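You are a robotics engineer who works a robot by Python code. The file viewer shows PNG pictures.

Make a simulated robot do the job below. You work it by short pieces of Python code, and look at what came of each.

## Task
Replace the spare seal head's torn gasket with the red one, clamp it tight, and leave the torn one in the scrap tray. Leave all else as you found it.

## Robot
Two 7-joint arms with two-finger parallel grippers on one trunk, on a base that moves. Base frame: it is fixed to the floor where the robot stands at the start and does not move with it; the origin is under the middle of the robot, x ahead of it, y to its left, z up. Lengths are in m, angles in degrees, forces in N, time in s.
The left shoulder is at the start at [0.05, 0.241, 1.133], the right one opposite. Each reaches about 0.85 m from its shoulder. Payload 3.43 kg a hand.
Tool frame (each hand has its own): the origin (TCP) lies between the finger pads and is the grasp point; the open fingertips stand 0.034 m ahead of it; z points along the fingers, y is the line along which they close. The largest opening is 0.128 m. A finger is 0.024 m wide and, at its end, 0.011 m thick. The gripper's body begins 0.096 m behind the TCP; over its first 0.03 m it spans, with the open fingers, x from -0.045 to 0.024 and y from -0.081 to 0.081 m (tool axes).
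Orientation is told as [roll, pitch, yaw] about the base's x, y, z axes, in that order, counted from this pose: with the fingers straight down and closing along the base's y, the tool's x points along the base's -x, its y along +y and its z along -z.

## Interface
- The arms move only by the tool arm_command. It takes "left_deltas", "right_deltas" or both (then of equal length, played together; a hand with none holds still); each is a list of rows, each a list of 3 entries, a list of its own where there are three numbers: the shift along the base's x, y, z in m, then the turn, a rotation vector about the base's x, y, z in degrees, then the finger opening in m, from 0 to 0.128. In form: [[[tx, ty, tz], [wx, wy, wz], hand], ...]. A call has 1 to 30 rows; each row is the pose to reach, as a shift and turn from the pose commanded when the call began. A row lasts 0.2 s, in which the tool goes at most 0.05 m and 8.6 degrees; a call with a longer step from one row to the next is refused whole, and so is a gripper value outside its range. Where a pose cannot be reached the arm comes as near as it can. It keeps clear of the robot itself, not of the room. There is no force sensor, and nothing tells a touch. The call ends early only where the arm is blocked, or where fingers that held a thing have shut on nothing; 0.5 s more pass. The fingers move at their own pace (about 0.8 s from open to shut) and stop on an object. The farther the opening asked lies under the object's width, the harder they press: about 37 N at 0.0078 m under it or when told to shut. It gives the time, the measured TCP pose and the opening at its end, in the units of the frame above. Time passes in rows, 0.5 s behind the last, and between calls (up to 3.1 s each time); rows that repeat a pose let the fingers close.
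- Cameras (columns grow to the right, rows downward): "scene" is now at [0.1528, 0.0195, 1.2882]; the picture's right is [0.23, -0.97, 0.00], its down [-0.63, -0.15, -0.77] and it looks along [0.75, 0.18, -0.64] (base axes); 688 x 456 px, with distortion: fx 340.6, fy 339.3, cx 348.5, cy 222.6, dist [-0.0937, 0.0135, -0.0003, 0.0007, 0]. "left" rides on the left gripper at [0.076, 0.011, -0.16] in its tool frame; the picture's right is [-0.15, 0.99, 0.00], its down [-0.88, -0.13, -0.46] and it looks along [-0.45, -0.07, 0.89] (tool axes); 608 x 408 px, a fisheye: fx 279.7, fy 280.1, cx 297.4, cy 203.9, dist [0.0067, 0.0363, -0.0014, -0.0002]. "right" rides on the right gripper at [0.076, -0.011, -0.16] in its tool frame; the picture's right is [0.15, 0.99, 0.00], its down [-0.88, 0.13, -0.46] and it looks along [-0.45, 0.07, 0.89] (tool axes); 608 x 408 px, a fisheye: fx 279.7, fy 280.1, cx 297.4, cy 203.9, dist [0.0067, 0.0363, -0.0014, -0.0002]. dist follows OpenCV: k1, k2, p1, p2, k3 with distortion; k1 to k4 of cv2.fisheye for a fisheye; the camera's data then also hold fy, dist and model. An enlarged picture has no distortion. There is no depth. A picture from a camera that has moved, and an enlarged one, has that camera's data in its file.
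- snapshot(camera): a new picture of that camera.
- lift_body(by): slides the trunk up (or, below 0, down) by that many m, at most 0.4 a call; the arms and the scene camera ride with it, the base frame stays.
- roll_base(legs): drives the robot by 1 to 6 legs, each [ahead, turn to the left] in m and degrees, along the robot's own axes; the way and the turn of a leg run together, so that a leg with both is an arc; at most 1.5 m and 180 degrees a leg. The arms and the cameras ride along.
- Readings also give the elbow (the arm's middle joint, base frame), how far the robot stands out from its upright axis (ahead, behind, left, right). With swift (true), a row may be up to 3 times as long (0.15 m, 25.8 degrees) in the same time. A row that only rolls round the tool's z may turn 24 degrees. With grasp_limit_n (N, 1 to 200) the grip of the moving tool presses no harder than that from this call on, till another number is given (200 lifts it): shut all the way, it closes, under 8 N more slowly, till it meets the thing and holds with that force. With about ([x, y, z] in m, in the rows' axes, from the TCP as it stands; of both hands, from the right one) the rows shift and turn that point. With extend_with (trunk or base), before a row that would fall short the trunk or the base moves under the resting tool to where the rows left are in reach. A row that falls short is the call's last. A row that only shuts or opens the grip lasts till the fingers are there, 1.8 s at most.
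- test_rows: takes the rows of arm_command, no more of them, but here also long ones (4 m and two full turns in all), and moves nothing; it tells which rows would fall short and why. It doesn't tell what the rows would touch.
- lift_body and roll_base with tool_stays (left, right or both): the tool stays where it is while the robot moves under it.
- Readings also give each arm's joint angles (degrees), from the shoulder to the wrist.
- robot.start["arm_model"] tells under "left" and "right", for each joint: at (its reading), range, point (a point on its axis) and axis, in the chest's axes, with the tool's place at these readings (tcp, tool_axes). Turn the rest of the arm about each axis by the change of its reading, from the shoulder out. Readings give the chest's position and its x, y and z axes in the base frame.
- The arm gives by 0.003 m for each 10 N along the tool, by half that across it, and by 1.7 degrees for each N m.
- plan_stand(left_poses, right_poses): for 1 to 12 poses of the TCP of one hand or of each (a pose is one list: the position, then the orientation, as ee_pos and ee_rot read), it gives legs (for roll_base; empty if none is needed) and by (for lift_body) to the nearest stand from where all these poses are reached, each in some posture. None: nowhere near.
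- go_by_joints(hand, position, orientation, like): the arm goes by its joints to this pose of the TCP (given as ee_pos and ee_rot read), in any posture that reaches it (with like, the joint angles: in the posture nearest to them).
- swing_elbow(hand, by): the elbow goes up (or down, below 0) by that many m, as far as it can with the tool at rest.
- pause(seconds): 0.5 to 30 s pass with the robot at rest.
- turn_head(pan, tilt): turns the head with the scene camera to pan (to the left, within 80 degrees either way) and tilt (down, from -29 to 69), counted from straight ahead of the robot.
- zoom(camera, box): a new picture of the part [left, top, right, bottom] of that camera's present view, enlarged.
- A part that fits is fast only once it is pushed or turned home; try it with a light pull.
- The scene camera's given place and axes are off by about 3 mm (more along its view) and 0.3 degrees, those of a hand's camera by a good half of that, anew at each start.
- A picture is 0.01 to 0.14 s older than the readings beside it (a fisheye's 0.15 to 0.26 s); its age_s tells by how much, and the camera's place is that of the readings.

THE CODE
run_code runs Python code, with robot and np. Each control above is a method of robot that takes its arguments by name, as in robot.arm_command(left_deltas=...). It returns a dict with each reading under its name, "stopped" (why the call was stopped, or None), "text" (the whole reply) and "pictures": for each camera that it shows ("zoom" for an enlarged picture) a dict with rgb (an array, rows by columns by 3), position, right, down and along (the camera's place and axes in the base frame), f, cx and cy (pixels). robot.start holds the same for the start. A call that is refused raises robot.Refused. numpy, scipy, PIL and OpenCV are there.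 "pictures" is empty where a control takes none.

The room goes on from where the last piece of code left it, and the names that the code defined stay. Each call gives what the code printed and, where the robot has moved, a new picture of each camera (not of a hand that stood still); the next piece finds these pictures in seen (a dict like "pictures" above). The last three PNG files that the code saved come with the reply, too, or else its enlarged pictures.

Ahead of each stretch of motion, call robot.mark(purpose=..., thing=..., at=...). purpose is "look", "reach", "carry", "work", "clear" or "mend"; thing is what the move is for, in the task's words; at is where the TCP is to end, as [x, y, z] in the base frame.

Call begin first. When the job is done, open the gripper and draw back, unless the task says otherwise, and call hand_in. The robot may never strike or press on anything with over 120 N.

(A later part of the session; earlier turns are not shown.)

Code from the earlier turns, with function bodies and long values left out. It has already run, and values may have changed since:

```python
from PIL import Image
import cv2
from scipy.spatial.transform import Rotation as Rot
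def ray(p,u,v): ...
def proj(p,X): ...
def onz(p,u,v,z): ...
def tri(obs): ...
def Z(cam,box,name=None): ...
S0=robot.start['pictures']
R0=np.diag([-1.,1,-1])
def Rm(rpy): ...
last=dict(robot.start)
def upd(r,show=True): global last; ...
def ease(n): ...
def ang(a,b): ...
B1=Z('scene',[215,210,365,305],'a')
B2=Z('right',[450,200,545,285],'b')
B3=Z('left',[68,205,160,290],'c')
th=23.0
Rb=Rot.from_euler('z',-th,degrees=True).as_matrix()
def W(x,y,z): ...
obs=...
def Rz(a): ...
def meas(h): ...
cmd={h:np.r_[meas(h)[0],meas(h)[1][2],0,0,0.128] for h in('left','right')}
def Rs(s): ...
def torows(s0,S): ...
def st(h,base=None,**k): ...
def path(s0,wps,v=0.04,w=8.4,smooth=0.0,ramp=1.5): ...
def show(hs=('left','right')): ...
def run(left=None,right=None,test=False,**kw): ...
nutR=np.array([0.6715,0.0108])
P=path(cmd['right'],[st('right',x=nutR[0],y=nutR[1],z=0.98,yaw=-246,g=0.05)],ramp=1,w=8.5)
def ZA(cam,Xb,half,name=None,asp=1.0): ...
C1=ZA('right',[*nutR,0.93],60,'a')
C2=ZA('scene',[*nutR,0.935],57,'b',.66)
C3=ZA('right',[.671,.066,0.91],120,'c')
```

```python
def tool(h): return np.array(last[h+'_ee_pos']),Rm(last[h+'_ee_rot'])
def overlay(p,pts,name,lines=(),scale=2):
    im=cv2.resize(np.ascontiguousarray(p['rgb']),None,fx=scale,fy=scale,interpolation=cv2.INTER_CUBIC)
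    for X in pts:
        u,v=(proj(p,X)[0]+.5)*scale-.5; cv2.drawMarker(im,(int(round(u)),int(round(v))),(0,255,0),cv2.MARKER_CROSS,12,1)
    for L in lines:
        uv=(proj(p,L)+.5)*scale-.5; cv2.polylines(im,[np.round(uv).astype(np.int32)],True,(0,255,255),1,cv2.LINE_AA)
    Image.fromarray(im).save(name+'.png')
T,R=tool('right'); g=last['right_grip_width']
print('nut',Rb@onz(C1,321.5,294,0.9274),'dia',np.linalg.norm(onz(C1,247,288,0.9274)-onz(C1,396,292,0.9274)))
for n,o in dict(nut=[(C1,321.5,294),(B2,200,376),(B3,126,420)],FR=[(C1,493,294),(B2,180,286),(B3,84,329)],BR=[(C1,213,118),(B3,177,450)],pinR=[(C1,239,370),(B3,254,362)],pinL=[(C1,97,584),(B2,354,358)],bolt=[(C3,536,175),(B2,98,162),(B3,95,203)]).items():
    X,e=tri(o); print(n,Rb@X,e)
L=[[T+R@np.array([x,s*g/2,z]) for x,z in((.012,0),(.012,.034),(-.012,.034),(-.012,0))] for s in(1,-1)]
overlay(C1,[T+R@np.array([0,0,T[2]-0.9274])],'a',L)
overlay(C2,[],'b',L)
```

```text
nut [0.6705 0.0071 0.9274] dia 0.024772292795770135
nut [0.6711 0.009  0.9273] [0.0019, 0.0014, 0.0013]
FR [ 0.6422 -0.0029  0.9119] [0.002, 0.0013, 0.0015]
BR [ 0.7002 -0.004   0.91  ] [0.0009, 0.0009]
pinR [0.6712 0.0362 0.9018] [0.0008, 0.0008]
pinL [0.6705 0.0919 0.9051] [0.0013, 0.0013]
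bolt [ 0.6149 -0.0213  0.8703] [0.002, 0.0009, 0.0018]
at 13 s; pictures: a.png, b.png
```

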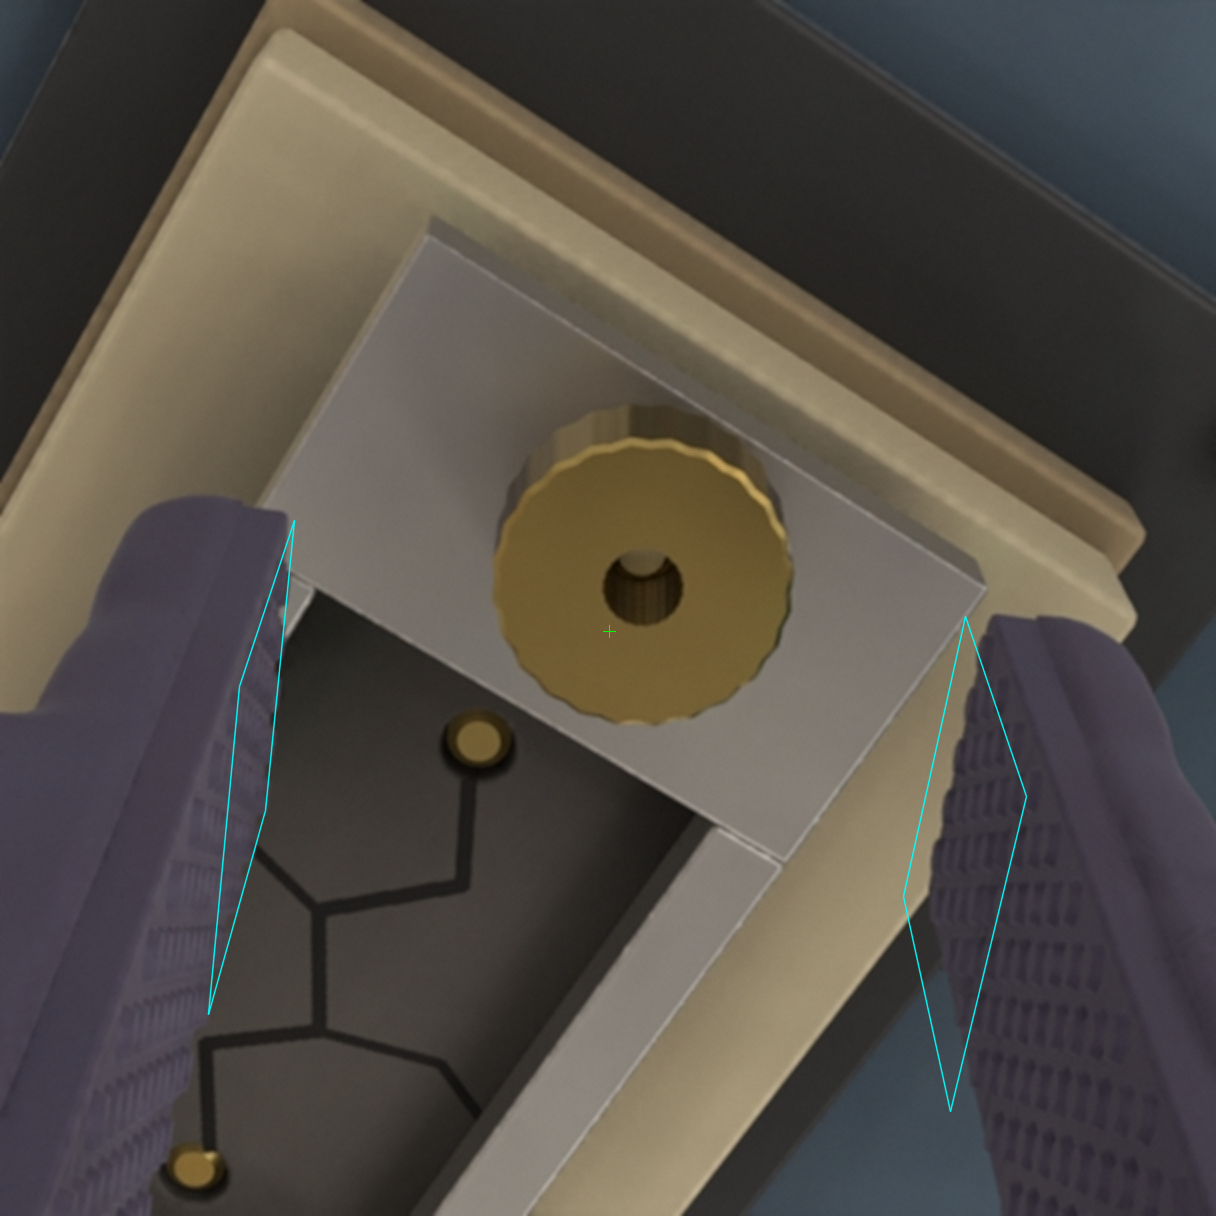

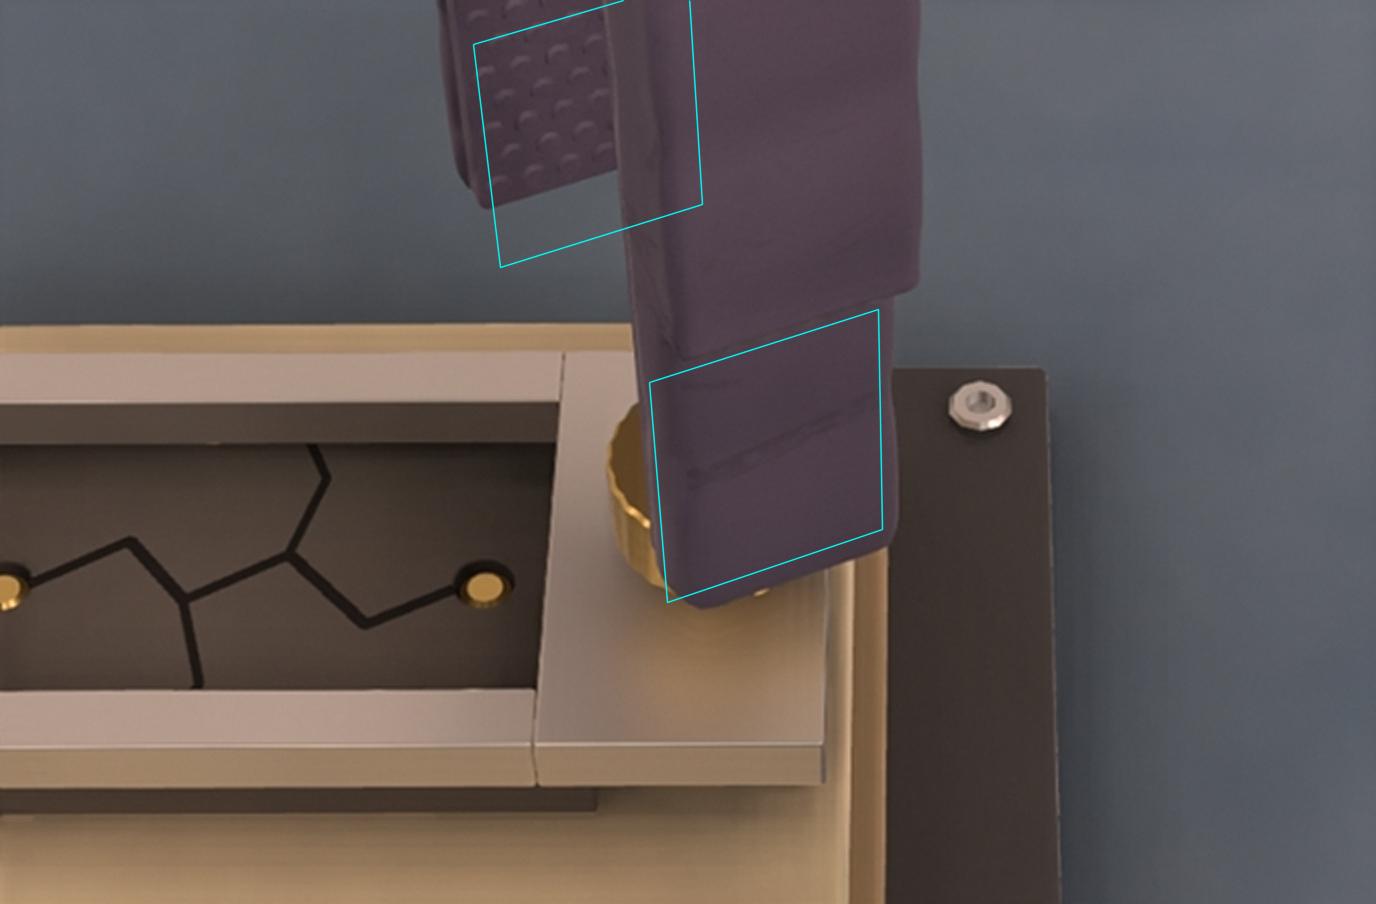

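```python
def camtool(p,pos,rot):
    R=Rm(rot); return R.T@(p['position']-np.array(pos)), R.T@np.stack([p['right'],p['down'],p['along']],1)
for p,pos,rot in[(S0['right'],robot.start['right_ee_pos'],robot.start['right_ee_rot']),(B2,[0.6165,-0.0832,1.0599],[0.1,0,23.0]),(C1,last['right_ee_pos'],last['right_ee_rot']),(C3,last['right_ee_pos'],last['right_ee_rot']),(S0['left'],robot.start['left_ee_pos'],robot.start['left_ee_rot'])]:
    a,b=camtool(p,pos,rot); print(a,b.T.ravel())
print({k:v for k,v in C2.items() if k!='rgb'})
print(robot.snapshot(camera='right').keys())
F1=Z('right',[235,140,365,215],'a')
```

```text
[ 0.0759 -0.0124 -0.1599] [ 0.148   0.9889 -0.0007 -0.8809  0.1315 -0.4547 -0.4496  0.0679  0.8906]
[ 0.0773 -0.0113 -0.1606] [ 0.145   0.9894  0.0009 -0.8812  0.1295 -0.4548 -0.45    0.065   0.8906]
[ 0.0776 -0.0116 -0.1603] [ 0.1487  0.9889 -0.0008 -0.8802  0.132  -0.4558 -0.4506  0.0685  0.8901]
[ 0.0776 -0.0116 -0.1603] [ 0.1487  0.9889 -0.0008 -0.8802  0.132  -0.4558 -0.4506  0.0685  0.8901]
[ 0.0769  0.011  -0.1589] [-0.1444  0.9895 -0.001  -0.8799 -0.1289 -0.4573 -0.4526 -0.0651  0.8894]
{'position': array([0.3606, 0.1353, 1.2748]), 'right': array([ 0.3907, -0.9205,  0.0001]), 'down': array([-0.685 , -0.2908, -0.668 ]), 'along': array([ 0.6149,  0.2609, -0.7442]), 'f': 2031.8, 'cx': 473.8, 'cy': 166.0, 'age_s': 0.036}
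dict_keys(['stopped', 'text', 'taken', 'pictures'])
at 13 s; pictures: a.png
```

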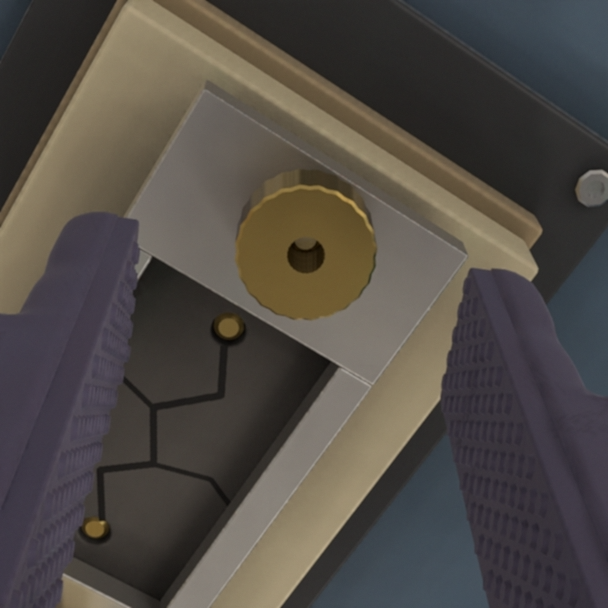

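```python
MS={'left':[],'right':[]}
MS['right']+= [camtool(S0['right'],robot.start['right_ee_pos'],robot.start['right_ee_rot']),camtool(B2,[0.6165,-0.0832,1.0599],[0.1,0,23.0]),camtool(C1,last['right_ee_pos'],last['right_ee_rot'])]
MS['left']+= [camtool(S0['left'],robot.start['left_ee_pos'],robot.start['left_ee_rot']),camtool(B3,[0.326,0.5777,1.0537],[0,0,22.8]),camtool(robot.snapshot(camera='left')['pictures']['left'],last['left_ee_pos'],last['left_ee_rot'])]
def mount(h):
    a=np.mean([m[0] for m in MS[h]],0); nom=np.array([.076,.011 if h=='left' else -.011,-.16])
    a=np.clip(a,nom-.0005,nom+.0005)
    U,_,Vt=np.linalg.svd(np.mean([m[1] for m in MS[h]],0)); return a,U@Vt
def toolc(h,p=None):
    if p is None: p=robot.snapshot(camera=h)['pictures'][h]
    a,M=mount(h); R=np.stack([p['right'],p['down'],p['along']],1)@M.T
    return p['position']-R@a,R
def toolb(h,p=None):
    T,R=toolc(h,p); Rr=Rb@R@R0
    e=Rot.from_matrix(Rr).as_euler('zyx',degrees=True)
    return Rb@T,np.array([e[0],e[2],e[1]])
def intool(h,p,u,v,z):
    T,R=toolc(h,p); o,d=ray(p,u,v); o=R.T@(o-T); d=R.T@d; return o+d*(z-o[2])/d[2]
def show(hs=('left','right')):
    for h in hs:
        p=robot.snapshot(camera=h)['pictures'][h]
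        MS[h].append(camtool(p,last[h+'_ee_pos'],last[h+'_ee_rot']))
        T,e=toolb(h,p)
        print(f' {h}: cmd',cmd[h],'g',last[h+'_grip_width'],'| err mm',np.round((T-cmd[h][:3])*1e3,1),'yaw err',round((e[0]-cmd[h][3]+180)%360-180,2),'tilt',np.round(e[1:],2),'J',last[h+'_joint angles'])
print(mount('right'),mount('left'),toolb('right'),toolb('left'))
c=[intool('right',C1,u/2,v/2,.034) for u,v in[(288,512),(992,617),(930,870)]];print(c)
print('nut in tool',intool('right',C1,321.5,294,0.98-.9274))
```

```text
(array([ 0.0765, -0.0115, -0.1603]), array([[ 0.1472, -0.8808, -0.4501],
       [ 0.9891,  0.131 ,  0.0672],
       [-0.0002, -0.4551,  0.8904]])) (array([ 0.0761,  0.0105, -0.1595]), array([[-0.1439, -0.8805, -0.4517],
       [ 0.9896, -0.1285, -0.0647],
       [-0.001 , -0.4563,  0.8898]])) (array([0.6714, 0.0108, 0.9801]), array([113.7845,   0.0314,   0.2785])) (array([0.5263, 0.4039, 1.0534]), array([-0.1856,  0.0099,  0.0358]))
[array([ 0.0116, -0.0263,  0.034 ]), array([0.0112, 0.0276, 0.034 ]), array([-0.0104,  0.0272,  0.034 ])]
nut in tool [0.0032 0.0021 0.0526]
at 13 s; pictures: none, as the robot has not moved
```

```python
T,R=toolc('right'); nutR=(Rb@(T+R@np.array([.0027,.0014,.0526])))[:2]; print(nutR)
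s=st('right',x=nutR[0],y=nutR[1],z=0.9485,g=0.042)
P=path(cmd['right'],[s],v=0.015)+[st('right',base=s,g=0.014)]
run(right=P)
D1=ZA('right',[*nutR,0.927],60,'a'); D2=ZA('scene',[*nutR,0.925],57,'b',.66); D3=ZA('left',[*nutR,0.925],35,'c')
```

```text
[0.671  0.0078]
["right joints allow a turn about the tool's z of: [50.0, -310.0]"]
t 15.1 chest [0.2246, 0.077, 1.1318]
 right: cmd [   0.671     0.0078    0.9485 -246.        0.        0.        0.014 ] g 0.0235 | err mm [-0.3 -1.2 -0.2] yaw err -0.17 tilt [0.07 0.23] J [113.9, 5.3, -109.7, 86.6, -64.2, 75.6, 139.7]
at 15 s; pictures: scene, right, a.png, b.png, c.png
```

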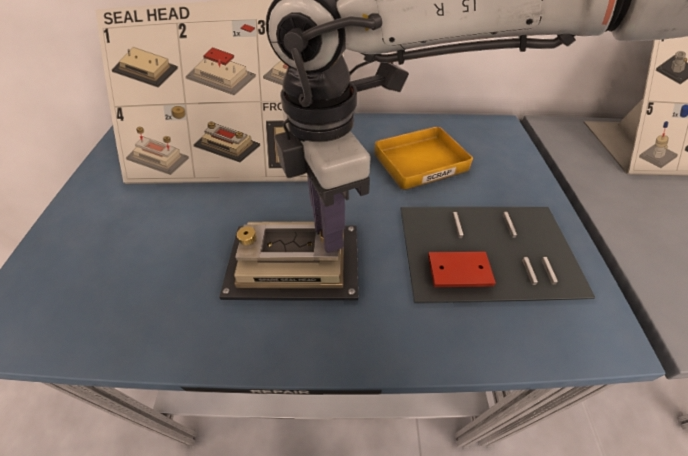

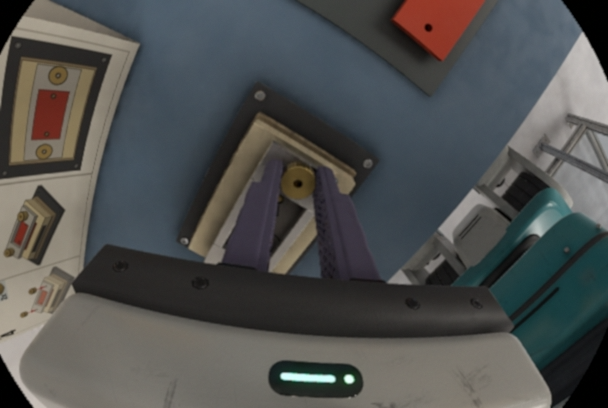

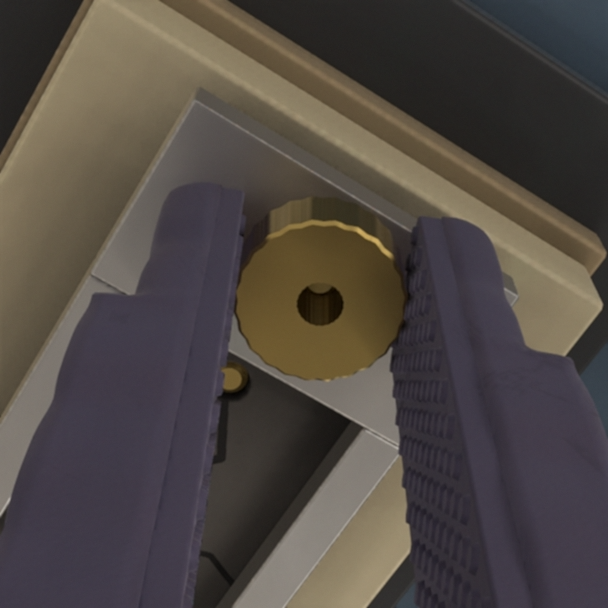

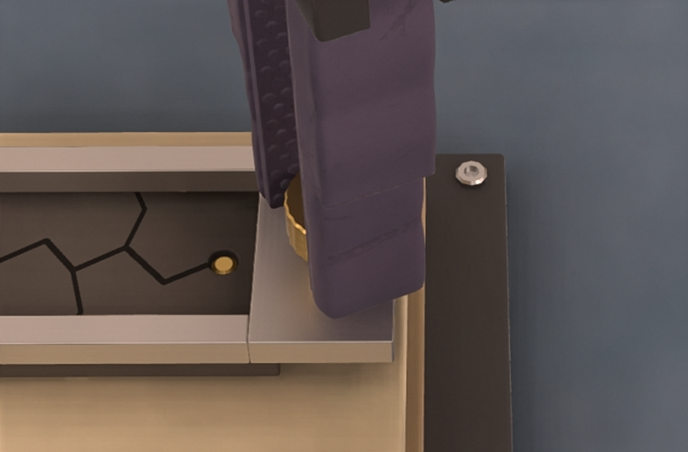

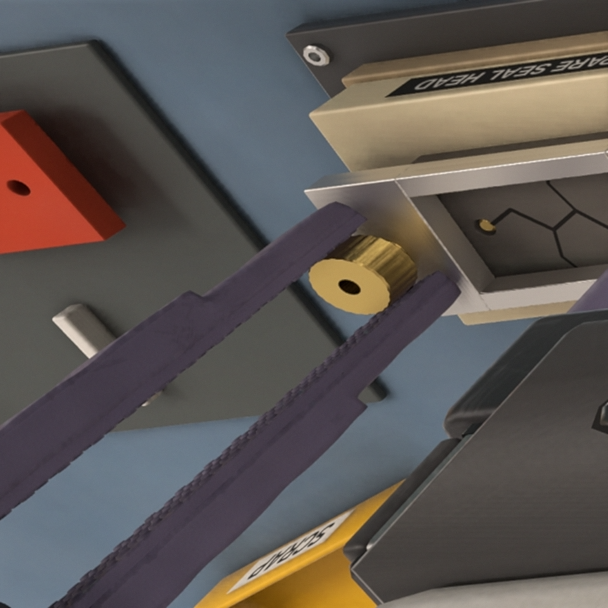

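```python
print('nut in tool',intool('right',D1,320,304,0.9483-.9274))
def spin(s0,dyaw,dz=0,w=20,ramp=2):
    return path(s0,[st(None,base=s0,dyaw=dyaw,dz=dz)],w=w,ramp=ramp)
robot.mark(purpose='work',thing='right thumb nut',at=W(*nutR,0.950))
try: run(right=spin(cmd['right'],304,0.0015))
except robot.Refused as e: print('refused',e)
D4=ZA('right',[*nutR,0.927],60,'a'); D5=ZA('scene',[*nutR,0.925],57,'b',.66); D6=ZA('left',[*nutR,0.925],35,'c')
```

```text
nut in tool [0.0007 0.0006 0.0209]
["right joints allow a turn about the tool's z of: [360.0, -10.0]"]
t 19.1 chest [0.225, 0.0772, 1.1317]
 right: cmd [ 0.671   0.0078  0.95   58.      0.      0.      0.014 ] g 0.0235 | err mm [ 0.3 -1.1 -0.4] yaw err -0.18 tilt [ 0.23 -0.21] J [97.6, 8.3, -89.4, 87.0, -82.8, 91.8, -159.0]
at 19 s; pictures: scene, right, a.png, b.png, c.png
```

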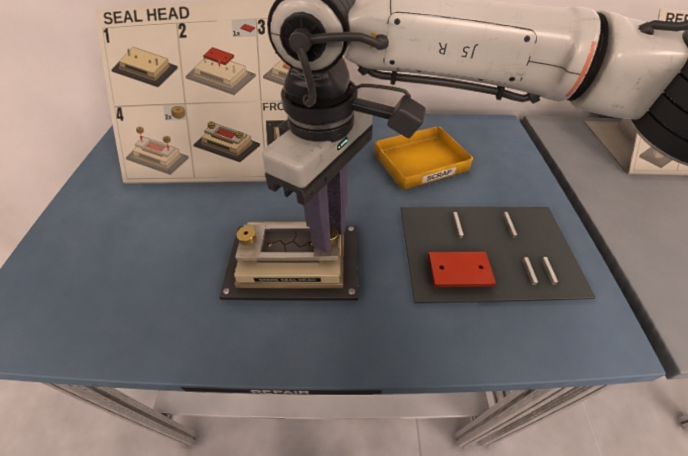

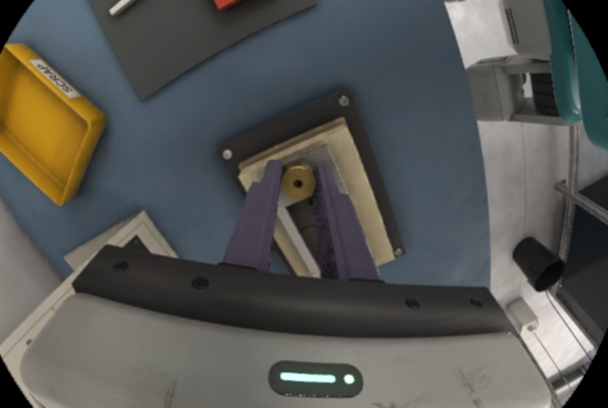

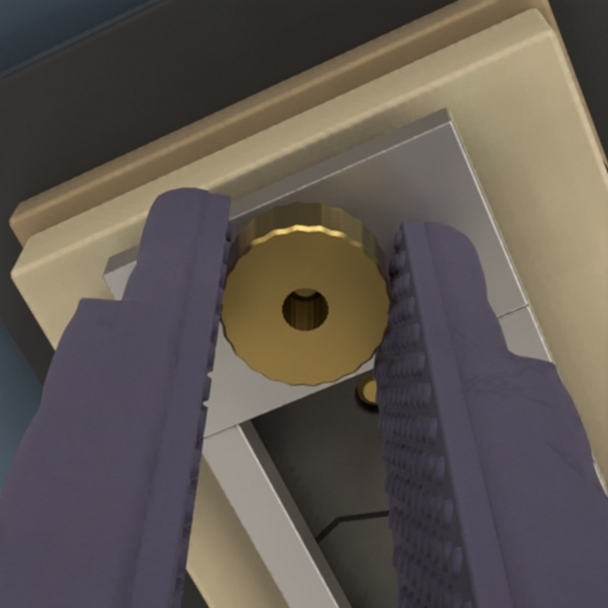

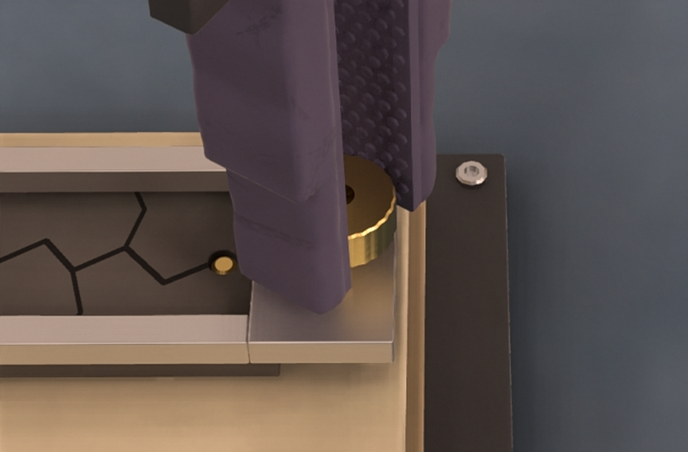

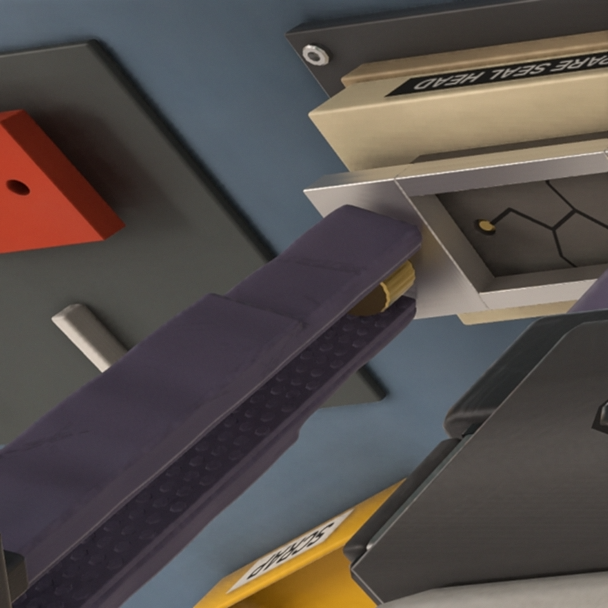

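```python
print('nut in tool',intool('right',D4,305,309.5,0.0209))
nutR=np.array([0.671,0.0067])
run(right=[st('right',y=nutR[1],dz=0.002)])
D7=ZA('right',[*nutR,0.929],45,'a')
```

```text
nut in tool [0.0005 0.0007 0.0209]
["right joints allow a turn about the tool's z of: [360.0, -10.0]"]
t 19.4 chest [0.2243, 0.0786, 1.1324]
 right: cmd [ 0.671   0.0067  0.952  58.      0.      0.      0.014 ] g 0.0235 | err mm [ 0.3 -0.1 -2.5] yaw err -0.11 tilt [ 0.28 -0.21] J [97.6, 8.4, -89.4, 87.2, -82.8, 91.8, -159.0]
at 19 s; pictures: scene, a.png
```

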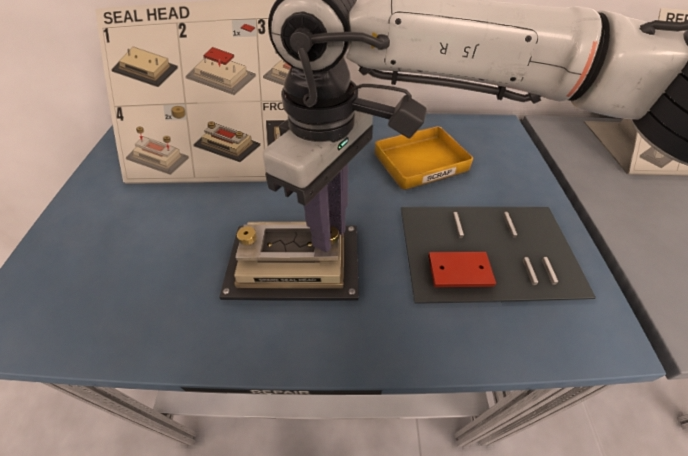

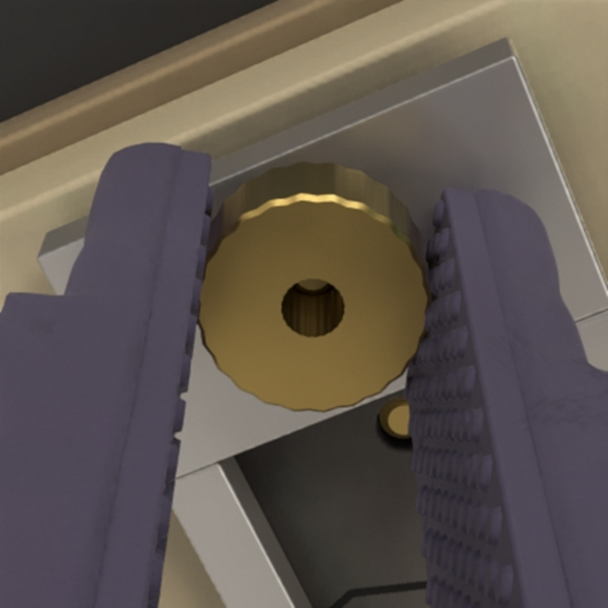

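```python
def regrip(h,yaw,z,gopen=0.036,gshut=0.014,**k):
    s=st(h,g=gopen); P=[s]; 
    if k: s=st(h,g=gopen,**k); P.append(s)
    P+=spin(s,yaw-s[3],z-s[2],w=23,ramp=1.5); P.append(st(h,base=P[-1],g=gshut)); return P
run(right=regrip('right',-264,0.9497))
run(right=spin(cmd['right'],322,0.0035))
D7=ZA('right',[*nutR,0.931],45,'a')
```

```text
["right joints allow a turn about the tool's z of: [40.0, -330.0]"]
t 24.4 chest [0.2241, 0.0781, 1.1325]
 right: cmd [   0.671     0.0067    0.9497 -264.        0.        0.        0.014 ] g 0.0237 | err mm [-1.4  0.7 -2.2] yaw err -0.38 tilt [ 0.1  -0.06] J [115.6, 4.9, -111.7, 87.0, -62.4, 73.9, 157.5]
["right joints allow a turn about the tool's z of: [360.0, -10.0]"]
t 28.5 chest [0.2242, 0.0781, 1.133]
 right: cmd [ 0.671   0.0067  0.9532 58.      0.      0.      0.014 ] g 0.0237 | err mm [ 0.5  0.4 -4.2] yaw err -0.63 tilt [-0.03 -0.04] J [97.2, 8.3, -89.0, 87.2, -83.2, 92.3, -158.5]
at 29 s; pictures: scene, a.png
```

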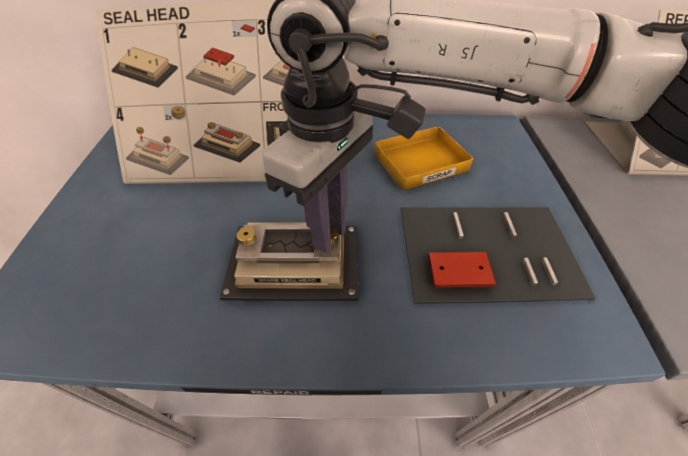

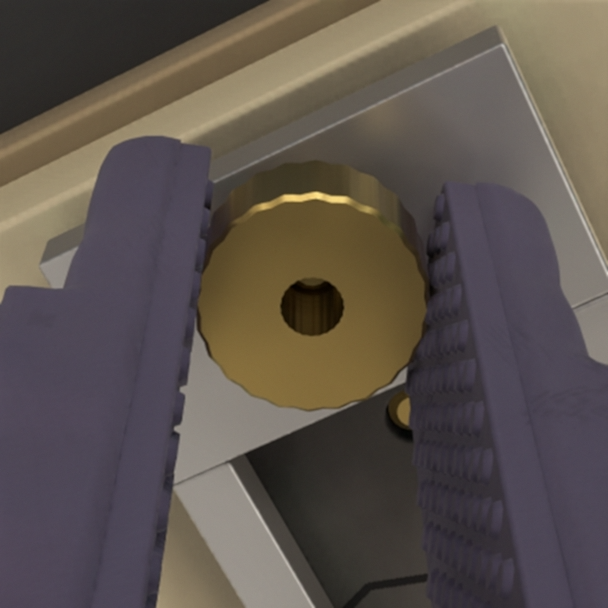

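```python
print(toolb('right'))
print(last['text'])
D8=ZA('right',[*nutR,0.931],45,'a'); D5=ZA('scene',[*nutR,0.925],57,'b',.66); D6=ZA('left',[*nutR,0.925],35,'c')
print(robot.snapshot(camera='right')['text'])
```

```text
(array([0.6715, 0.0071, 0.949 ]), array([57.368 , -0.0259, -0.0423]))
clock: 28.5
left_ee_pos: [0.3287, 0.5787, 1.0531]
left_ee_rot: [0.0, 0.0, 23.0]
left_grip_width: 0.128
left_joint angles: [27.9, 112.5, -8.6, 120.4, 117.8, -97.0, 24.9]
left_elbow: [0.0293, 0.5676, 1.2463]
right_ee_pos: [0.615, 0.2706, 0.9495]
right_ee_rot: [-0.1, -0.1, 80.5]
right_grip_width: 0.0237
right_joint angles: [97.2, 8.3, -89.0, 87.2, -83.2, 92.3, -158.5]
right_elbow: [0.6563, -0.0307, 1.1696]
right joints allow a turn about the tool's z of: [360.0, -10.0]
trunk travel left (down, up): [-0.304, 0.098]
robot x, y, heading: [0.2247, 0.0735, 22.7]
stands out: [0.502, 0.28, 0.6, 0.319]
chest position: [0.2242, 0.0781, 1.133]
chest axes: [[0.9209, 0.3898, -0.001], [-0.3898, 0.9209, -0.0002], [0.0009, 0.0006, 1.0]]
head pan, tilt: [0.1, 48.1]
taken
at 29 s; pictures: a.png, b.png, c.png
```

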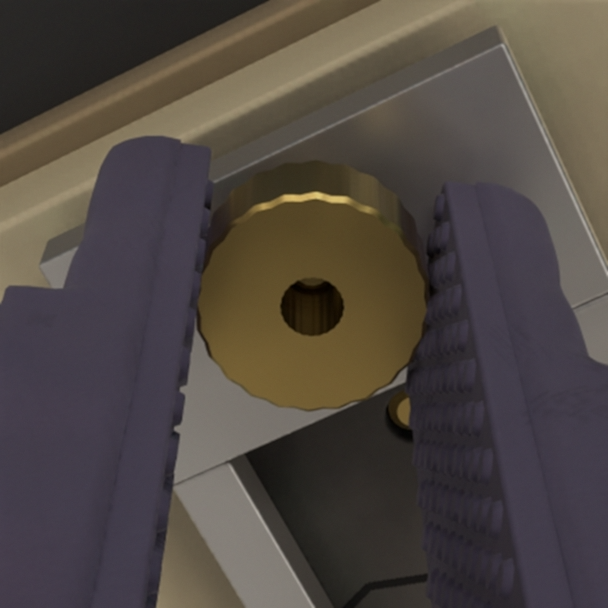

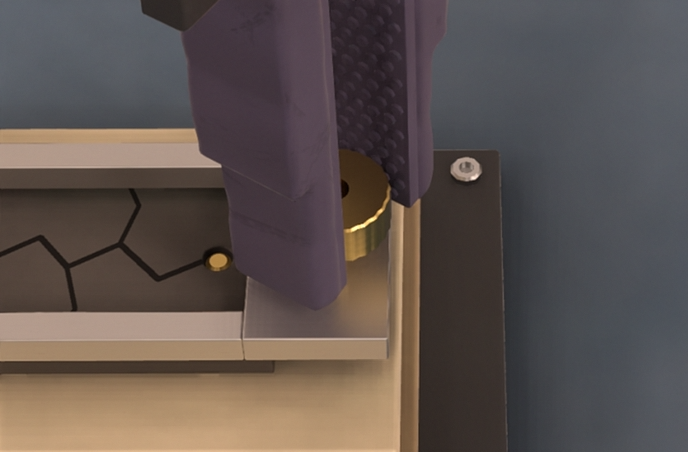

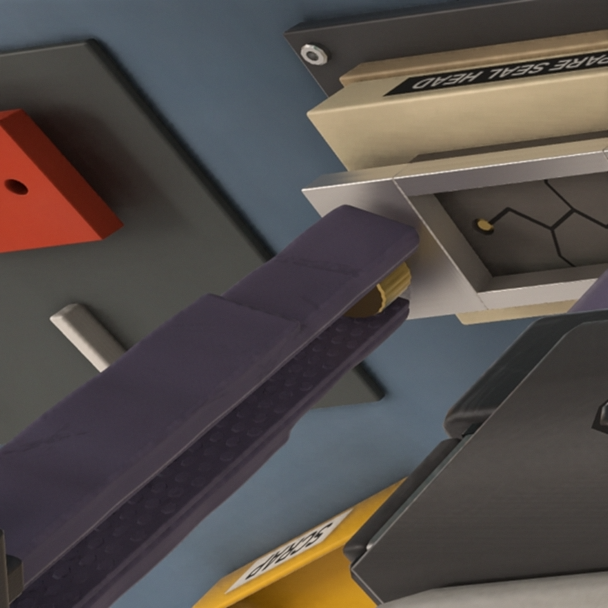

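```python
def rewind(h,yaw,dz=0,gopen=0.036):
    s=st(h,g=gopen); return [s]+spin(s,yaw-s[3],dz,w=23,ramp=1.5)
def actual(h):
    return (toolb(h)[0]+meas(h)[0])/2
run(right=rewind('right',-264,-0.001)); print(actual('right'),meas('right'))
```

```text
["right joints allow a turn about the tool's z of: [40.0, -330.0]"]
t 32.6 chest [0.2231, 0.0773, 1.1324]
 right: cmd [   0.671     0.0067    0.9522 -264.        0.        0.        0.036 ] g 0.0358 | err mm [-1.  -0.7 -1.6] yaw err -0.33 tilt [-0.02  0.03] J [115.2, 5.2, -111.1, 87.1, -62.8, 74.4, 157.6]
[0.6703 0.0068 0.9507] (array([0.6707, 0.0076, 0.9508]), array([ 0.1, -0.1, 95.7]))
at 33 s; pictures: scene, right
```

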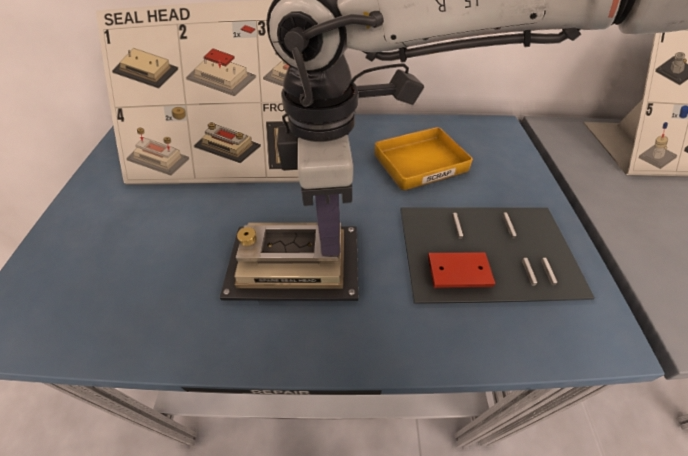

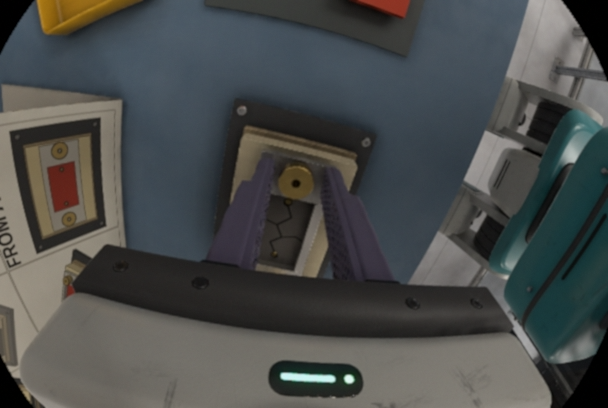

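```python
cmd['right'][2]=0.9507
s=st('right',g=0.014)
run(right=[s]+spin(s,322,0.004)); print(actual('right'),meas('right'))
D8=ZA('right',[*nutR,0.931],45,'a'); D5=ZA('scene',[*nutR,0.925],57,'b',.66); D6=ZA('left',[*nutR,0.925],35,'c')
```

```text
["right joints allow a turn about the tool's z of: [360.0, -10.0]"]
t 37.4 chest [0.2245, 0.0776, 1.1314]
 right: cmd [ 0.671   0.0067  0.9547 58.      0.      0.      0.014 ] g 0.0235 | err mm [ 0.4  0.4 -3.2] yaw err -0.27 tilt [0.06 0.13] J [96.7, 8.2, -88.1, 86.8, -83.5, 93.2, -158.9]
[0.6708 0.0074 0.9519] (array([0.6702, 0.0077, 0.9523]), array([ 0.1,  0. , 57.8]))
at 37 s; pictures: scene, right, a.png, b.png, c.png
```

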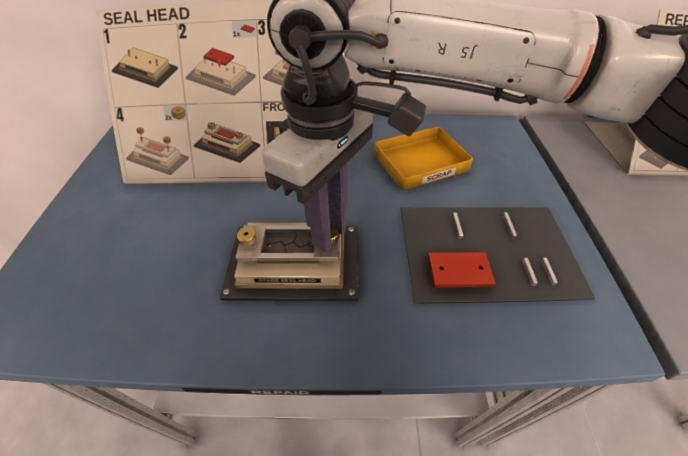

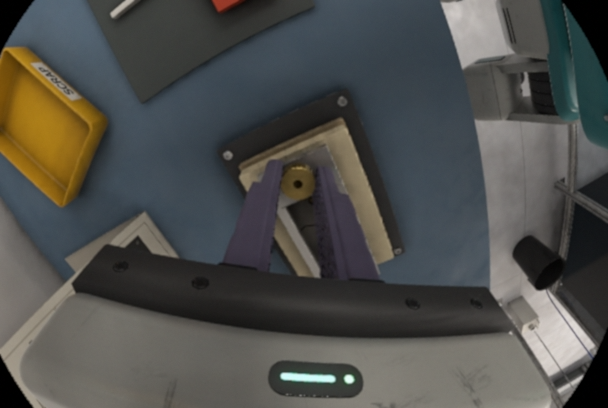

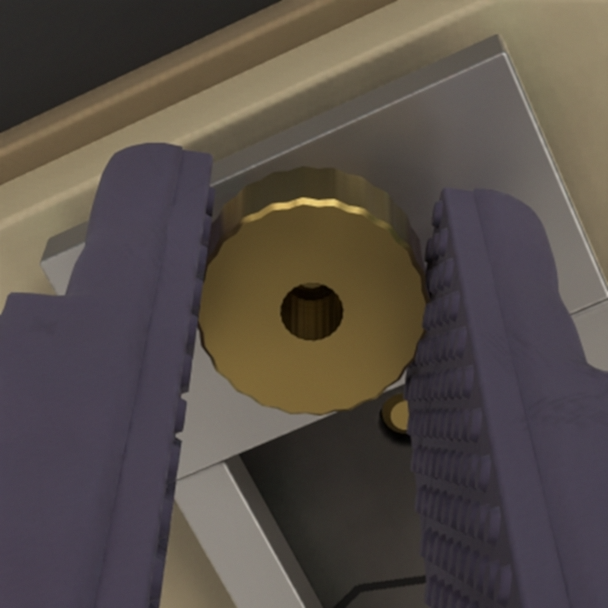

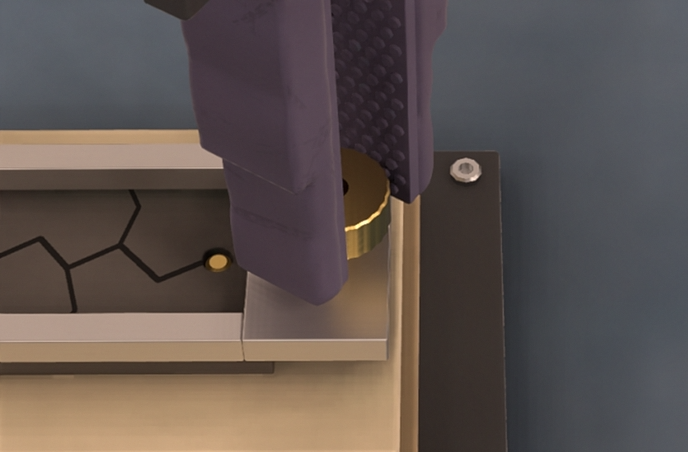

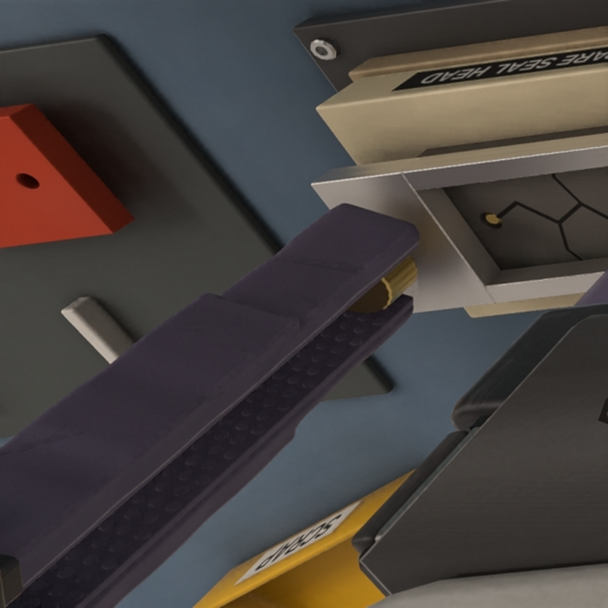

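```python
def crop(p,u,v,h,s=6):
    M=np.array([[s,0,-(u-h)*s],[0,s,-(v-h)*s]],float)
    return cv2.warpAffine(p['rgb'],M,(int(2*h*s),int(2*h*s)),flags=cv2.INTER_CUBIC)
ims=[cv2.resize(crop(p,u,v,h),(360,360)) for p,u,v,h in[(D1,320,304,30),(D4,305,309.5,30),(D7,312,307,40.5),(D8,311.5,311,40.5)]]
im=np.hstack(ims).astype(float); Image.fromarray(np.clip(255*(im/160)**.7,0,255).astype(np.uint8)).save('a.png')
E1=Z('scene',[215,210,365,305])
Image.fromarray(np.hstack([crop(B1,526,130,70,5),crop(E1,526,130,70,5)])).save('b.png')
```

```text
at 37 s; pictures: a.png, b.png
```

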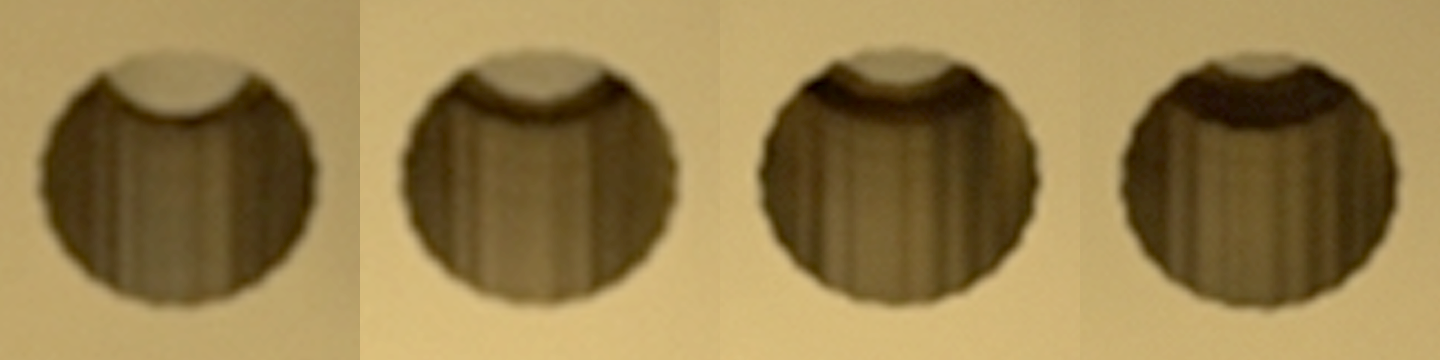

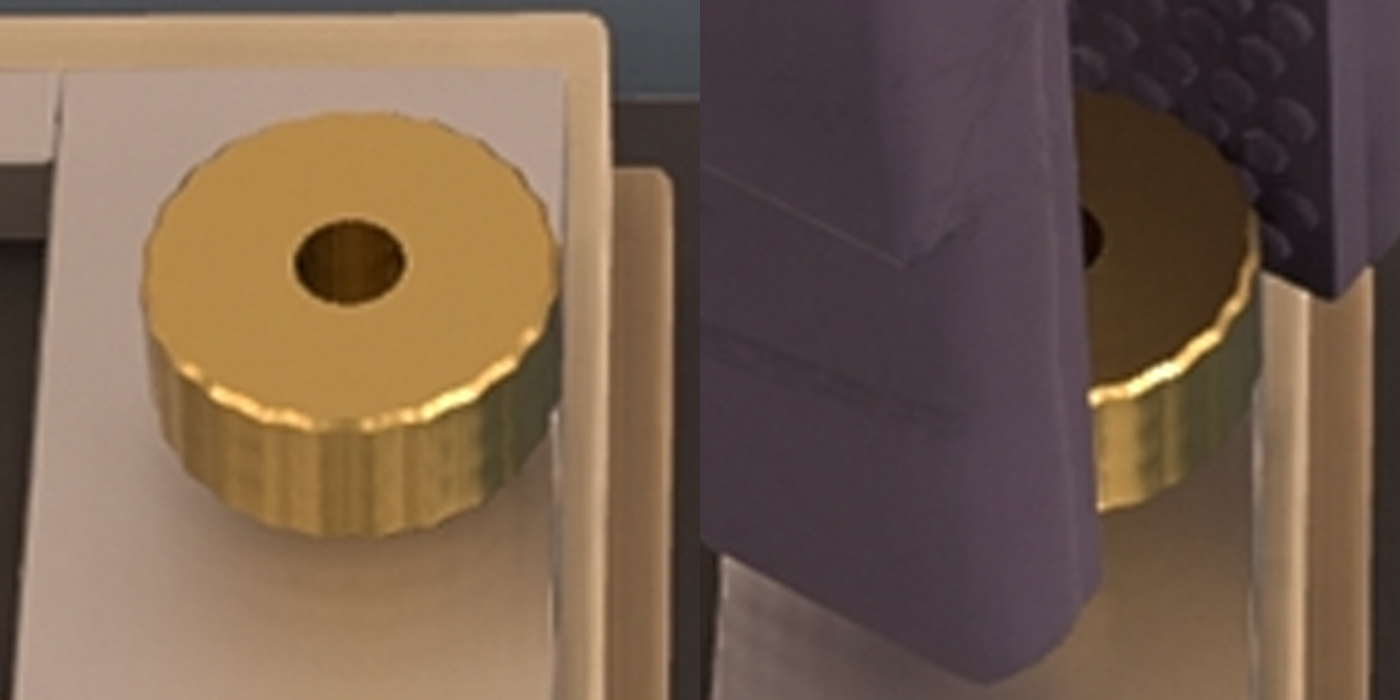

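```python
run(right=rewind('right',-264,-0.003)); a=actual('right'); print(a)
cmd['right'][2]=a[2]
s=st('right',g=0.014)
run(right=[s]+spin(s,322,0.0035)); print(actual('right'),meas('right'))
D9=ZA('right',[*nutR,0.931],45,'a'); E2=Z('scene',[215,210,365,305])
Image.fromarray(np.hstack([crop(E1,526,130,70,5),crop(E2,526,130,70,5)])).save('b.png')
```

```text
["right joints allow a turn about the tool's z of: [40.0, -330.0]"]
t 41.7 chest [0.223, 0.0773, 1.1311]
 right: cmd [   0.671     0.0067    0.9517 -264.        0.        0.        0.036 ] g 0.0366 | err mm [0.4 1.1 1.8] yaw err -0.33 tilt [-0.09 -0.03] J [115.8, 5.0, -111.3, 87.0, -62.3, 74.5, 157.4]
[0.6707 0.0077 0.9535]
["right joints allow a turn about the tool's z of: [360.0, -10.0]"]
t 46.6 chest [0.2243, 0.0769, 1.1323]
 right: cmd [ 0.671   0.0067  0.957  58.      0.      0.      0.014 ] g 0.0231 | err mm [ 0.9  0.1 -3.2] yaw err 0.06 tilt [0.07 0.25] J [97.1, 8.2, -88.4, 86.7, -82.9, 93.0, -159.4]
[0.6712 0.0072 0.9538] (array([0.6704, 0.0075, 0.9538]), array([ 0.1,  0.1, 58. ]))
at 47 s; pictures: scene, a.png, b.png
```

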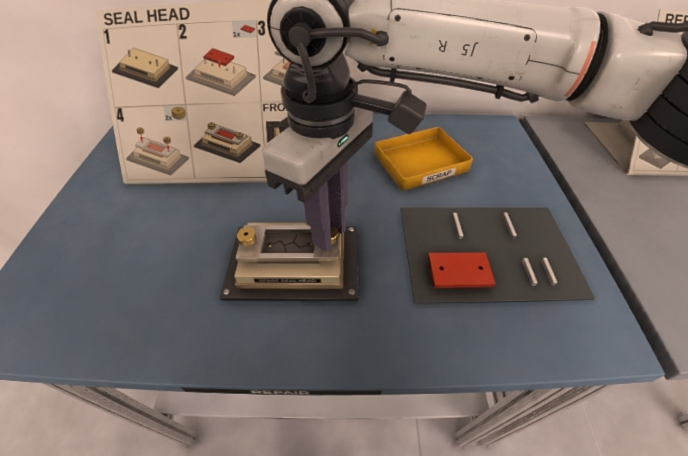

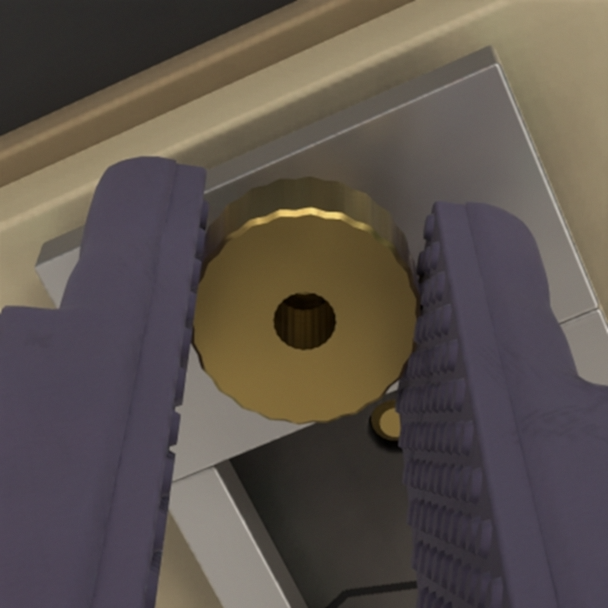

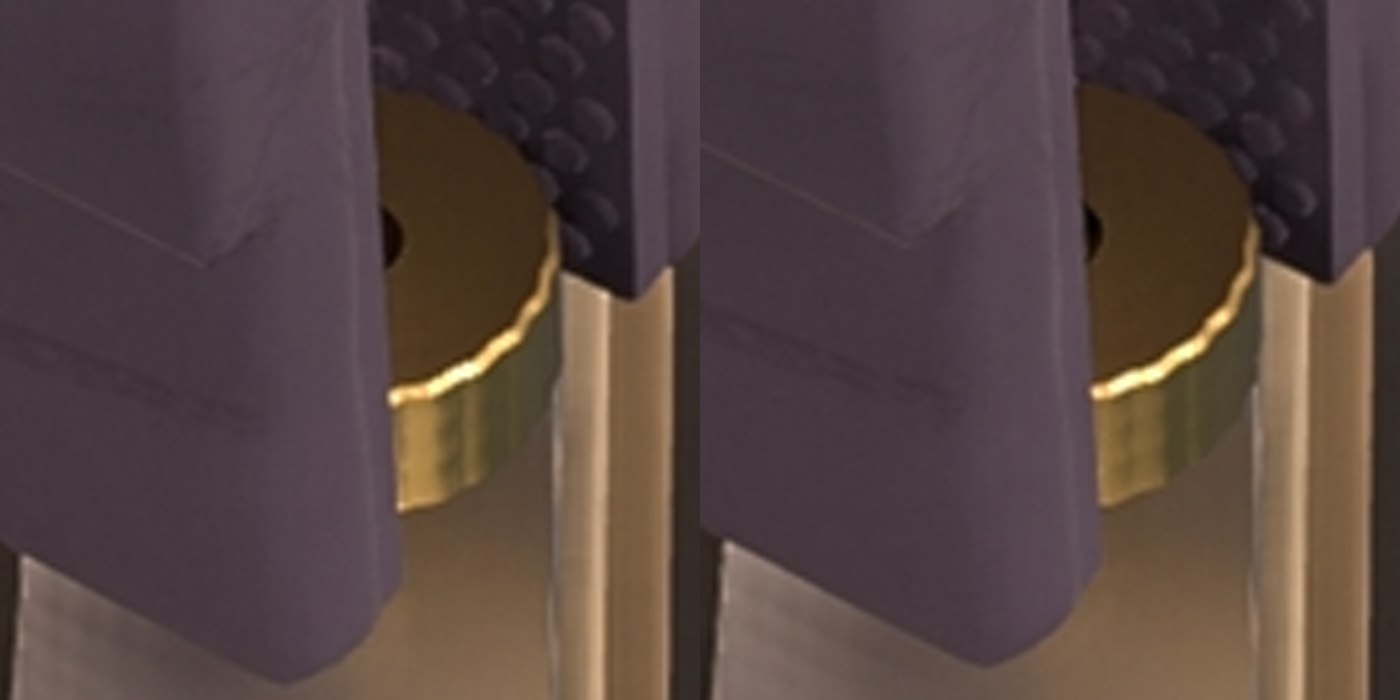

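```python
run(right=[st('right',dz=0.001),st('right',dz=0.002),st('right',dz=0.003)]); print(actual('right'),meas('right'))
D9=ZA('right',[*nutR,0.931],45,'a'); E3=Z('scene',[215,210,365,305])
Image.fromarray(np.hstack([crop(E2,526,130,70,5),crop(E3,526,130,70,5)])).save('b.png')
```

```text
["right joints allow a turn about the tool's z of: [360.0, -10.0]"]
t 47.3 chest [0.2246, 0.0771, 1.1322]
 right: cmd [ 0.671   0.0067  0.96   58.      0.      0.      0.014 ] g 0.0231 | err mm [ 0.9  0.2 -6.2] yaw err 0.03 tilt [0.03 0.23] J [97.2, 8.2, -88.4, 86.7, -82.9, 93.0, -159.3]
[0.6711 0.0072 0.9538] (array([0.6704, 0.0075, 0.9538]), array([ 0.1,  0.1, 57.9]))
at 47 s; pictures: scene, a.png, b.png
```

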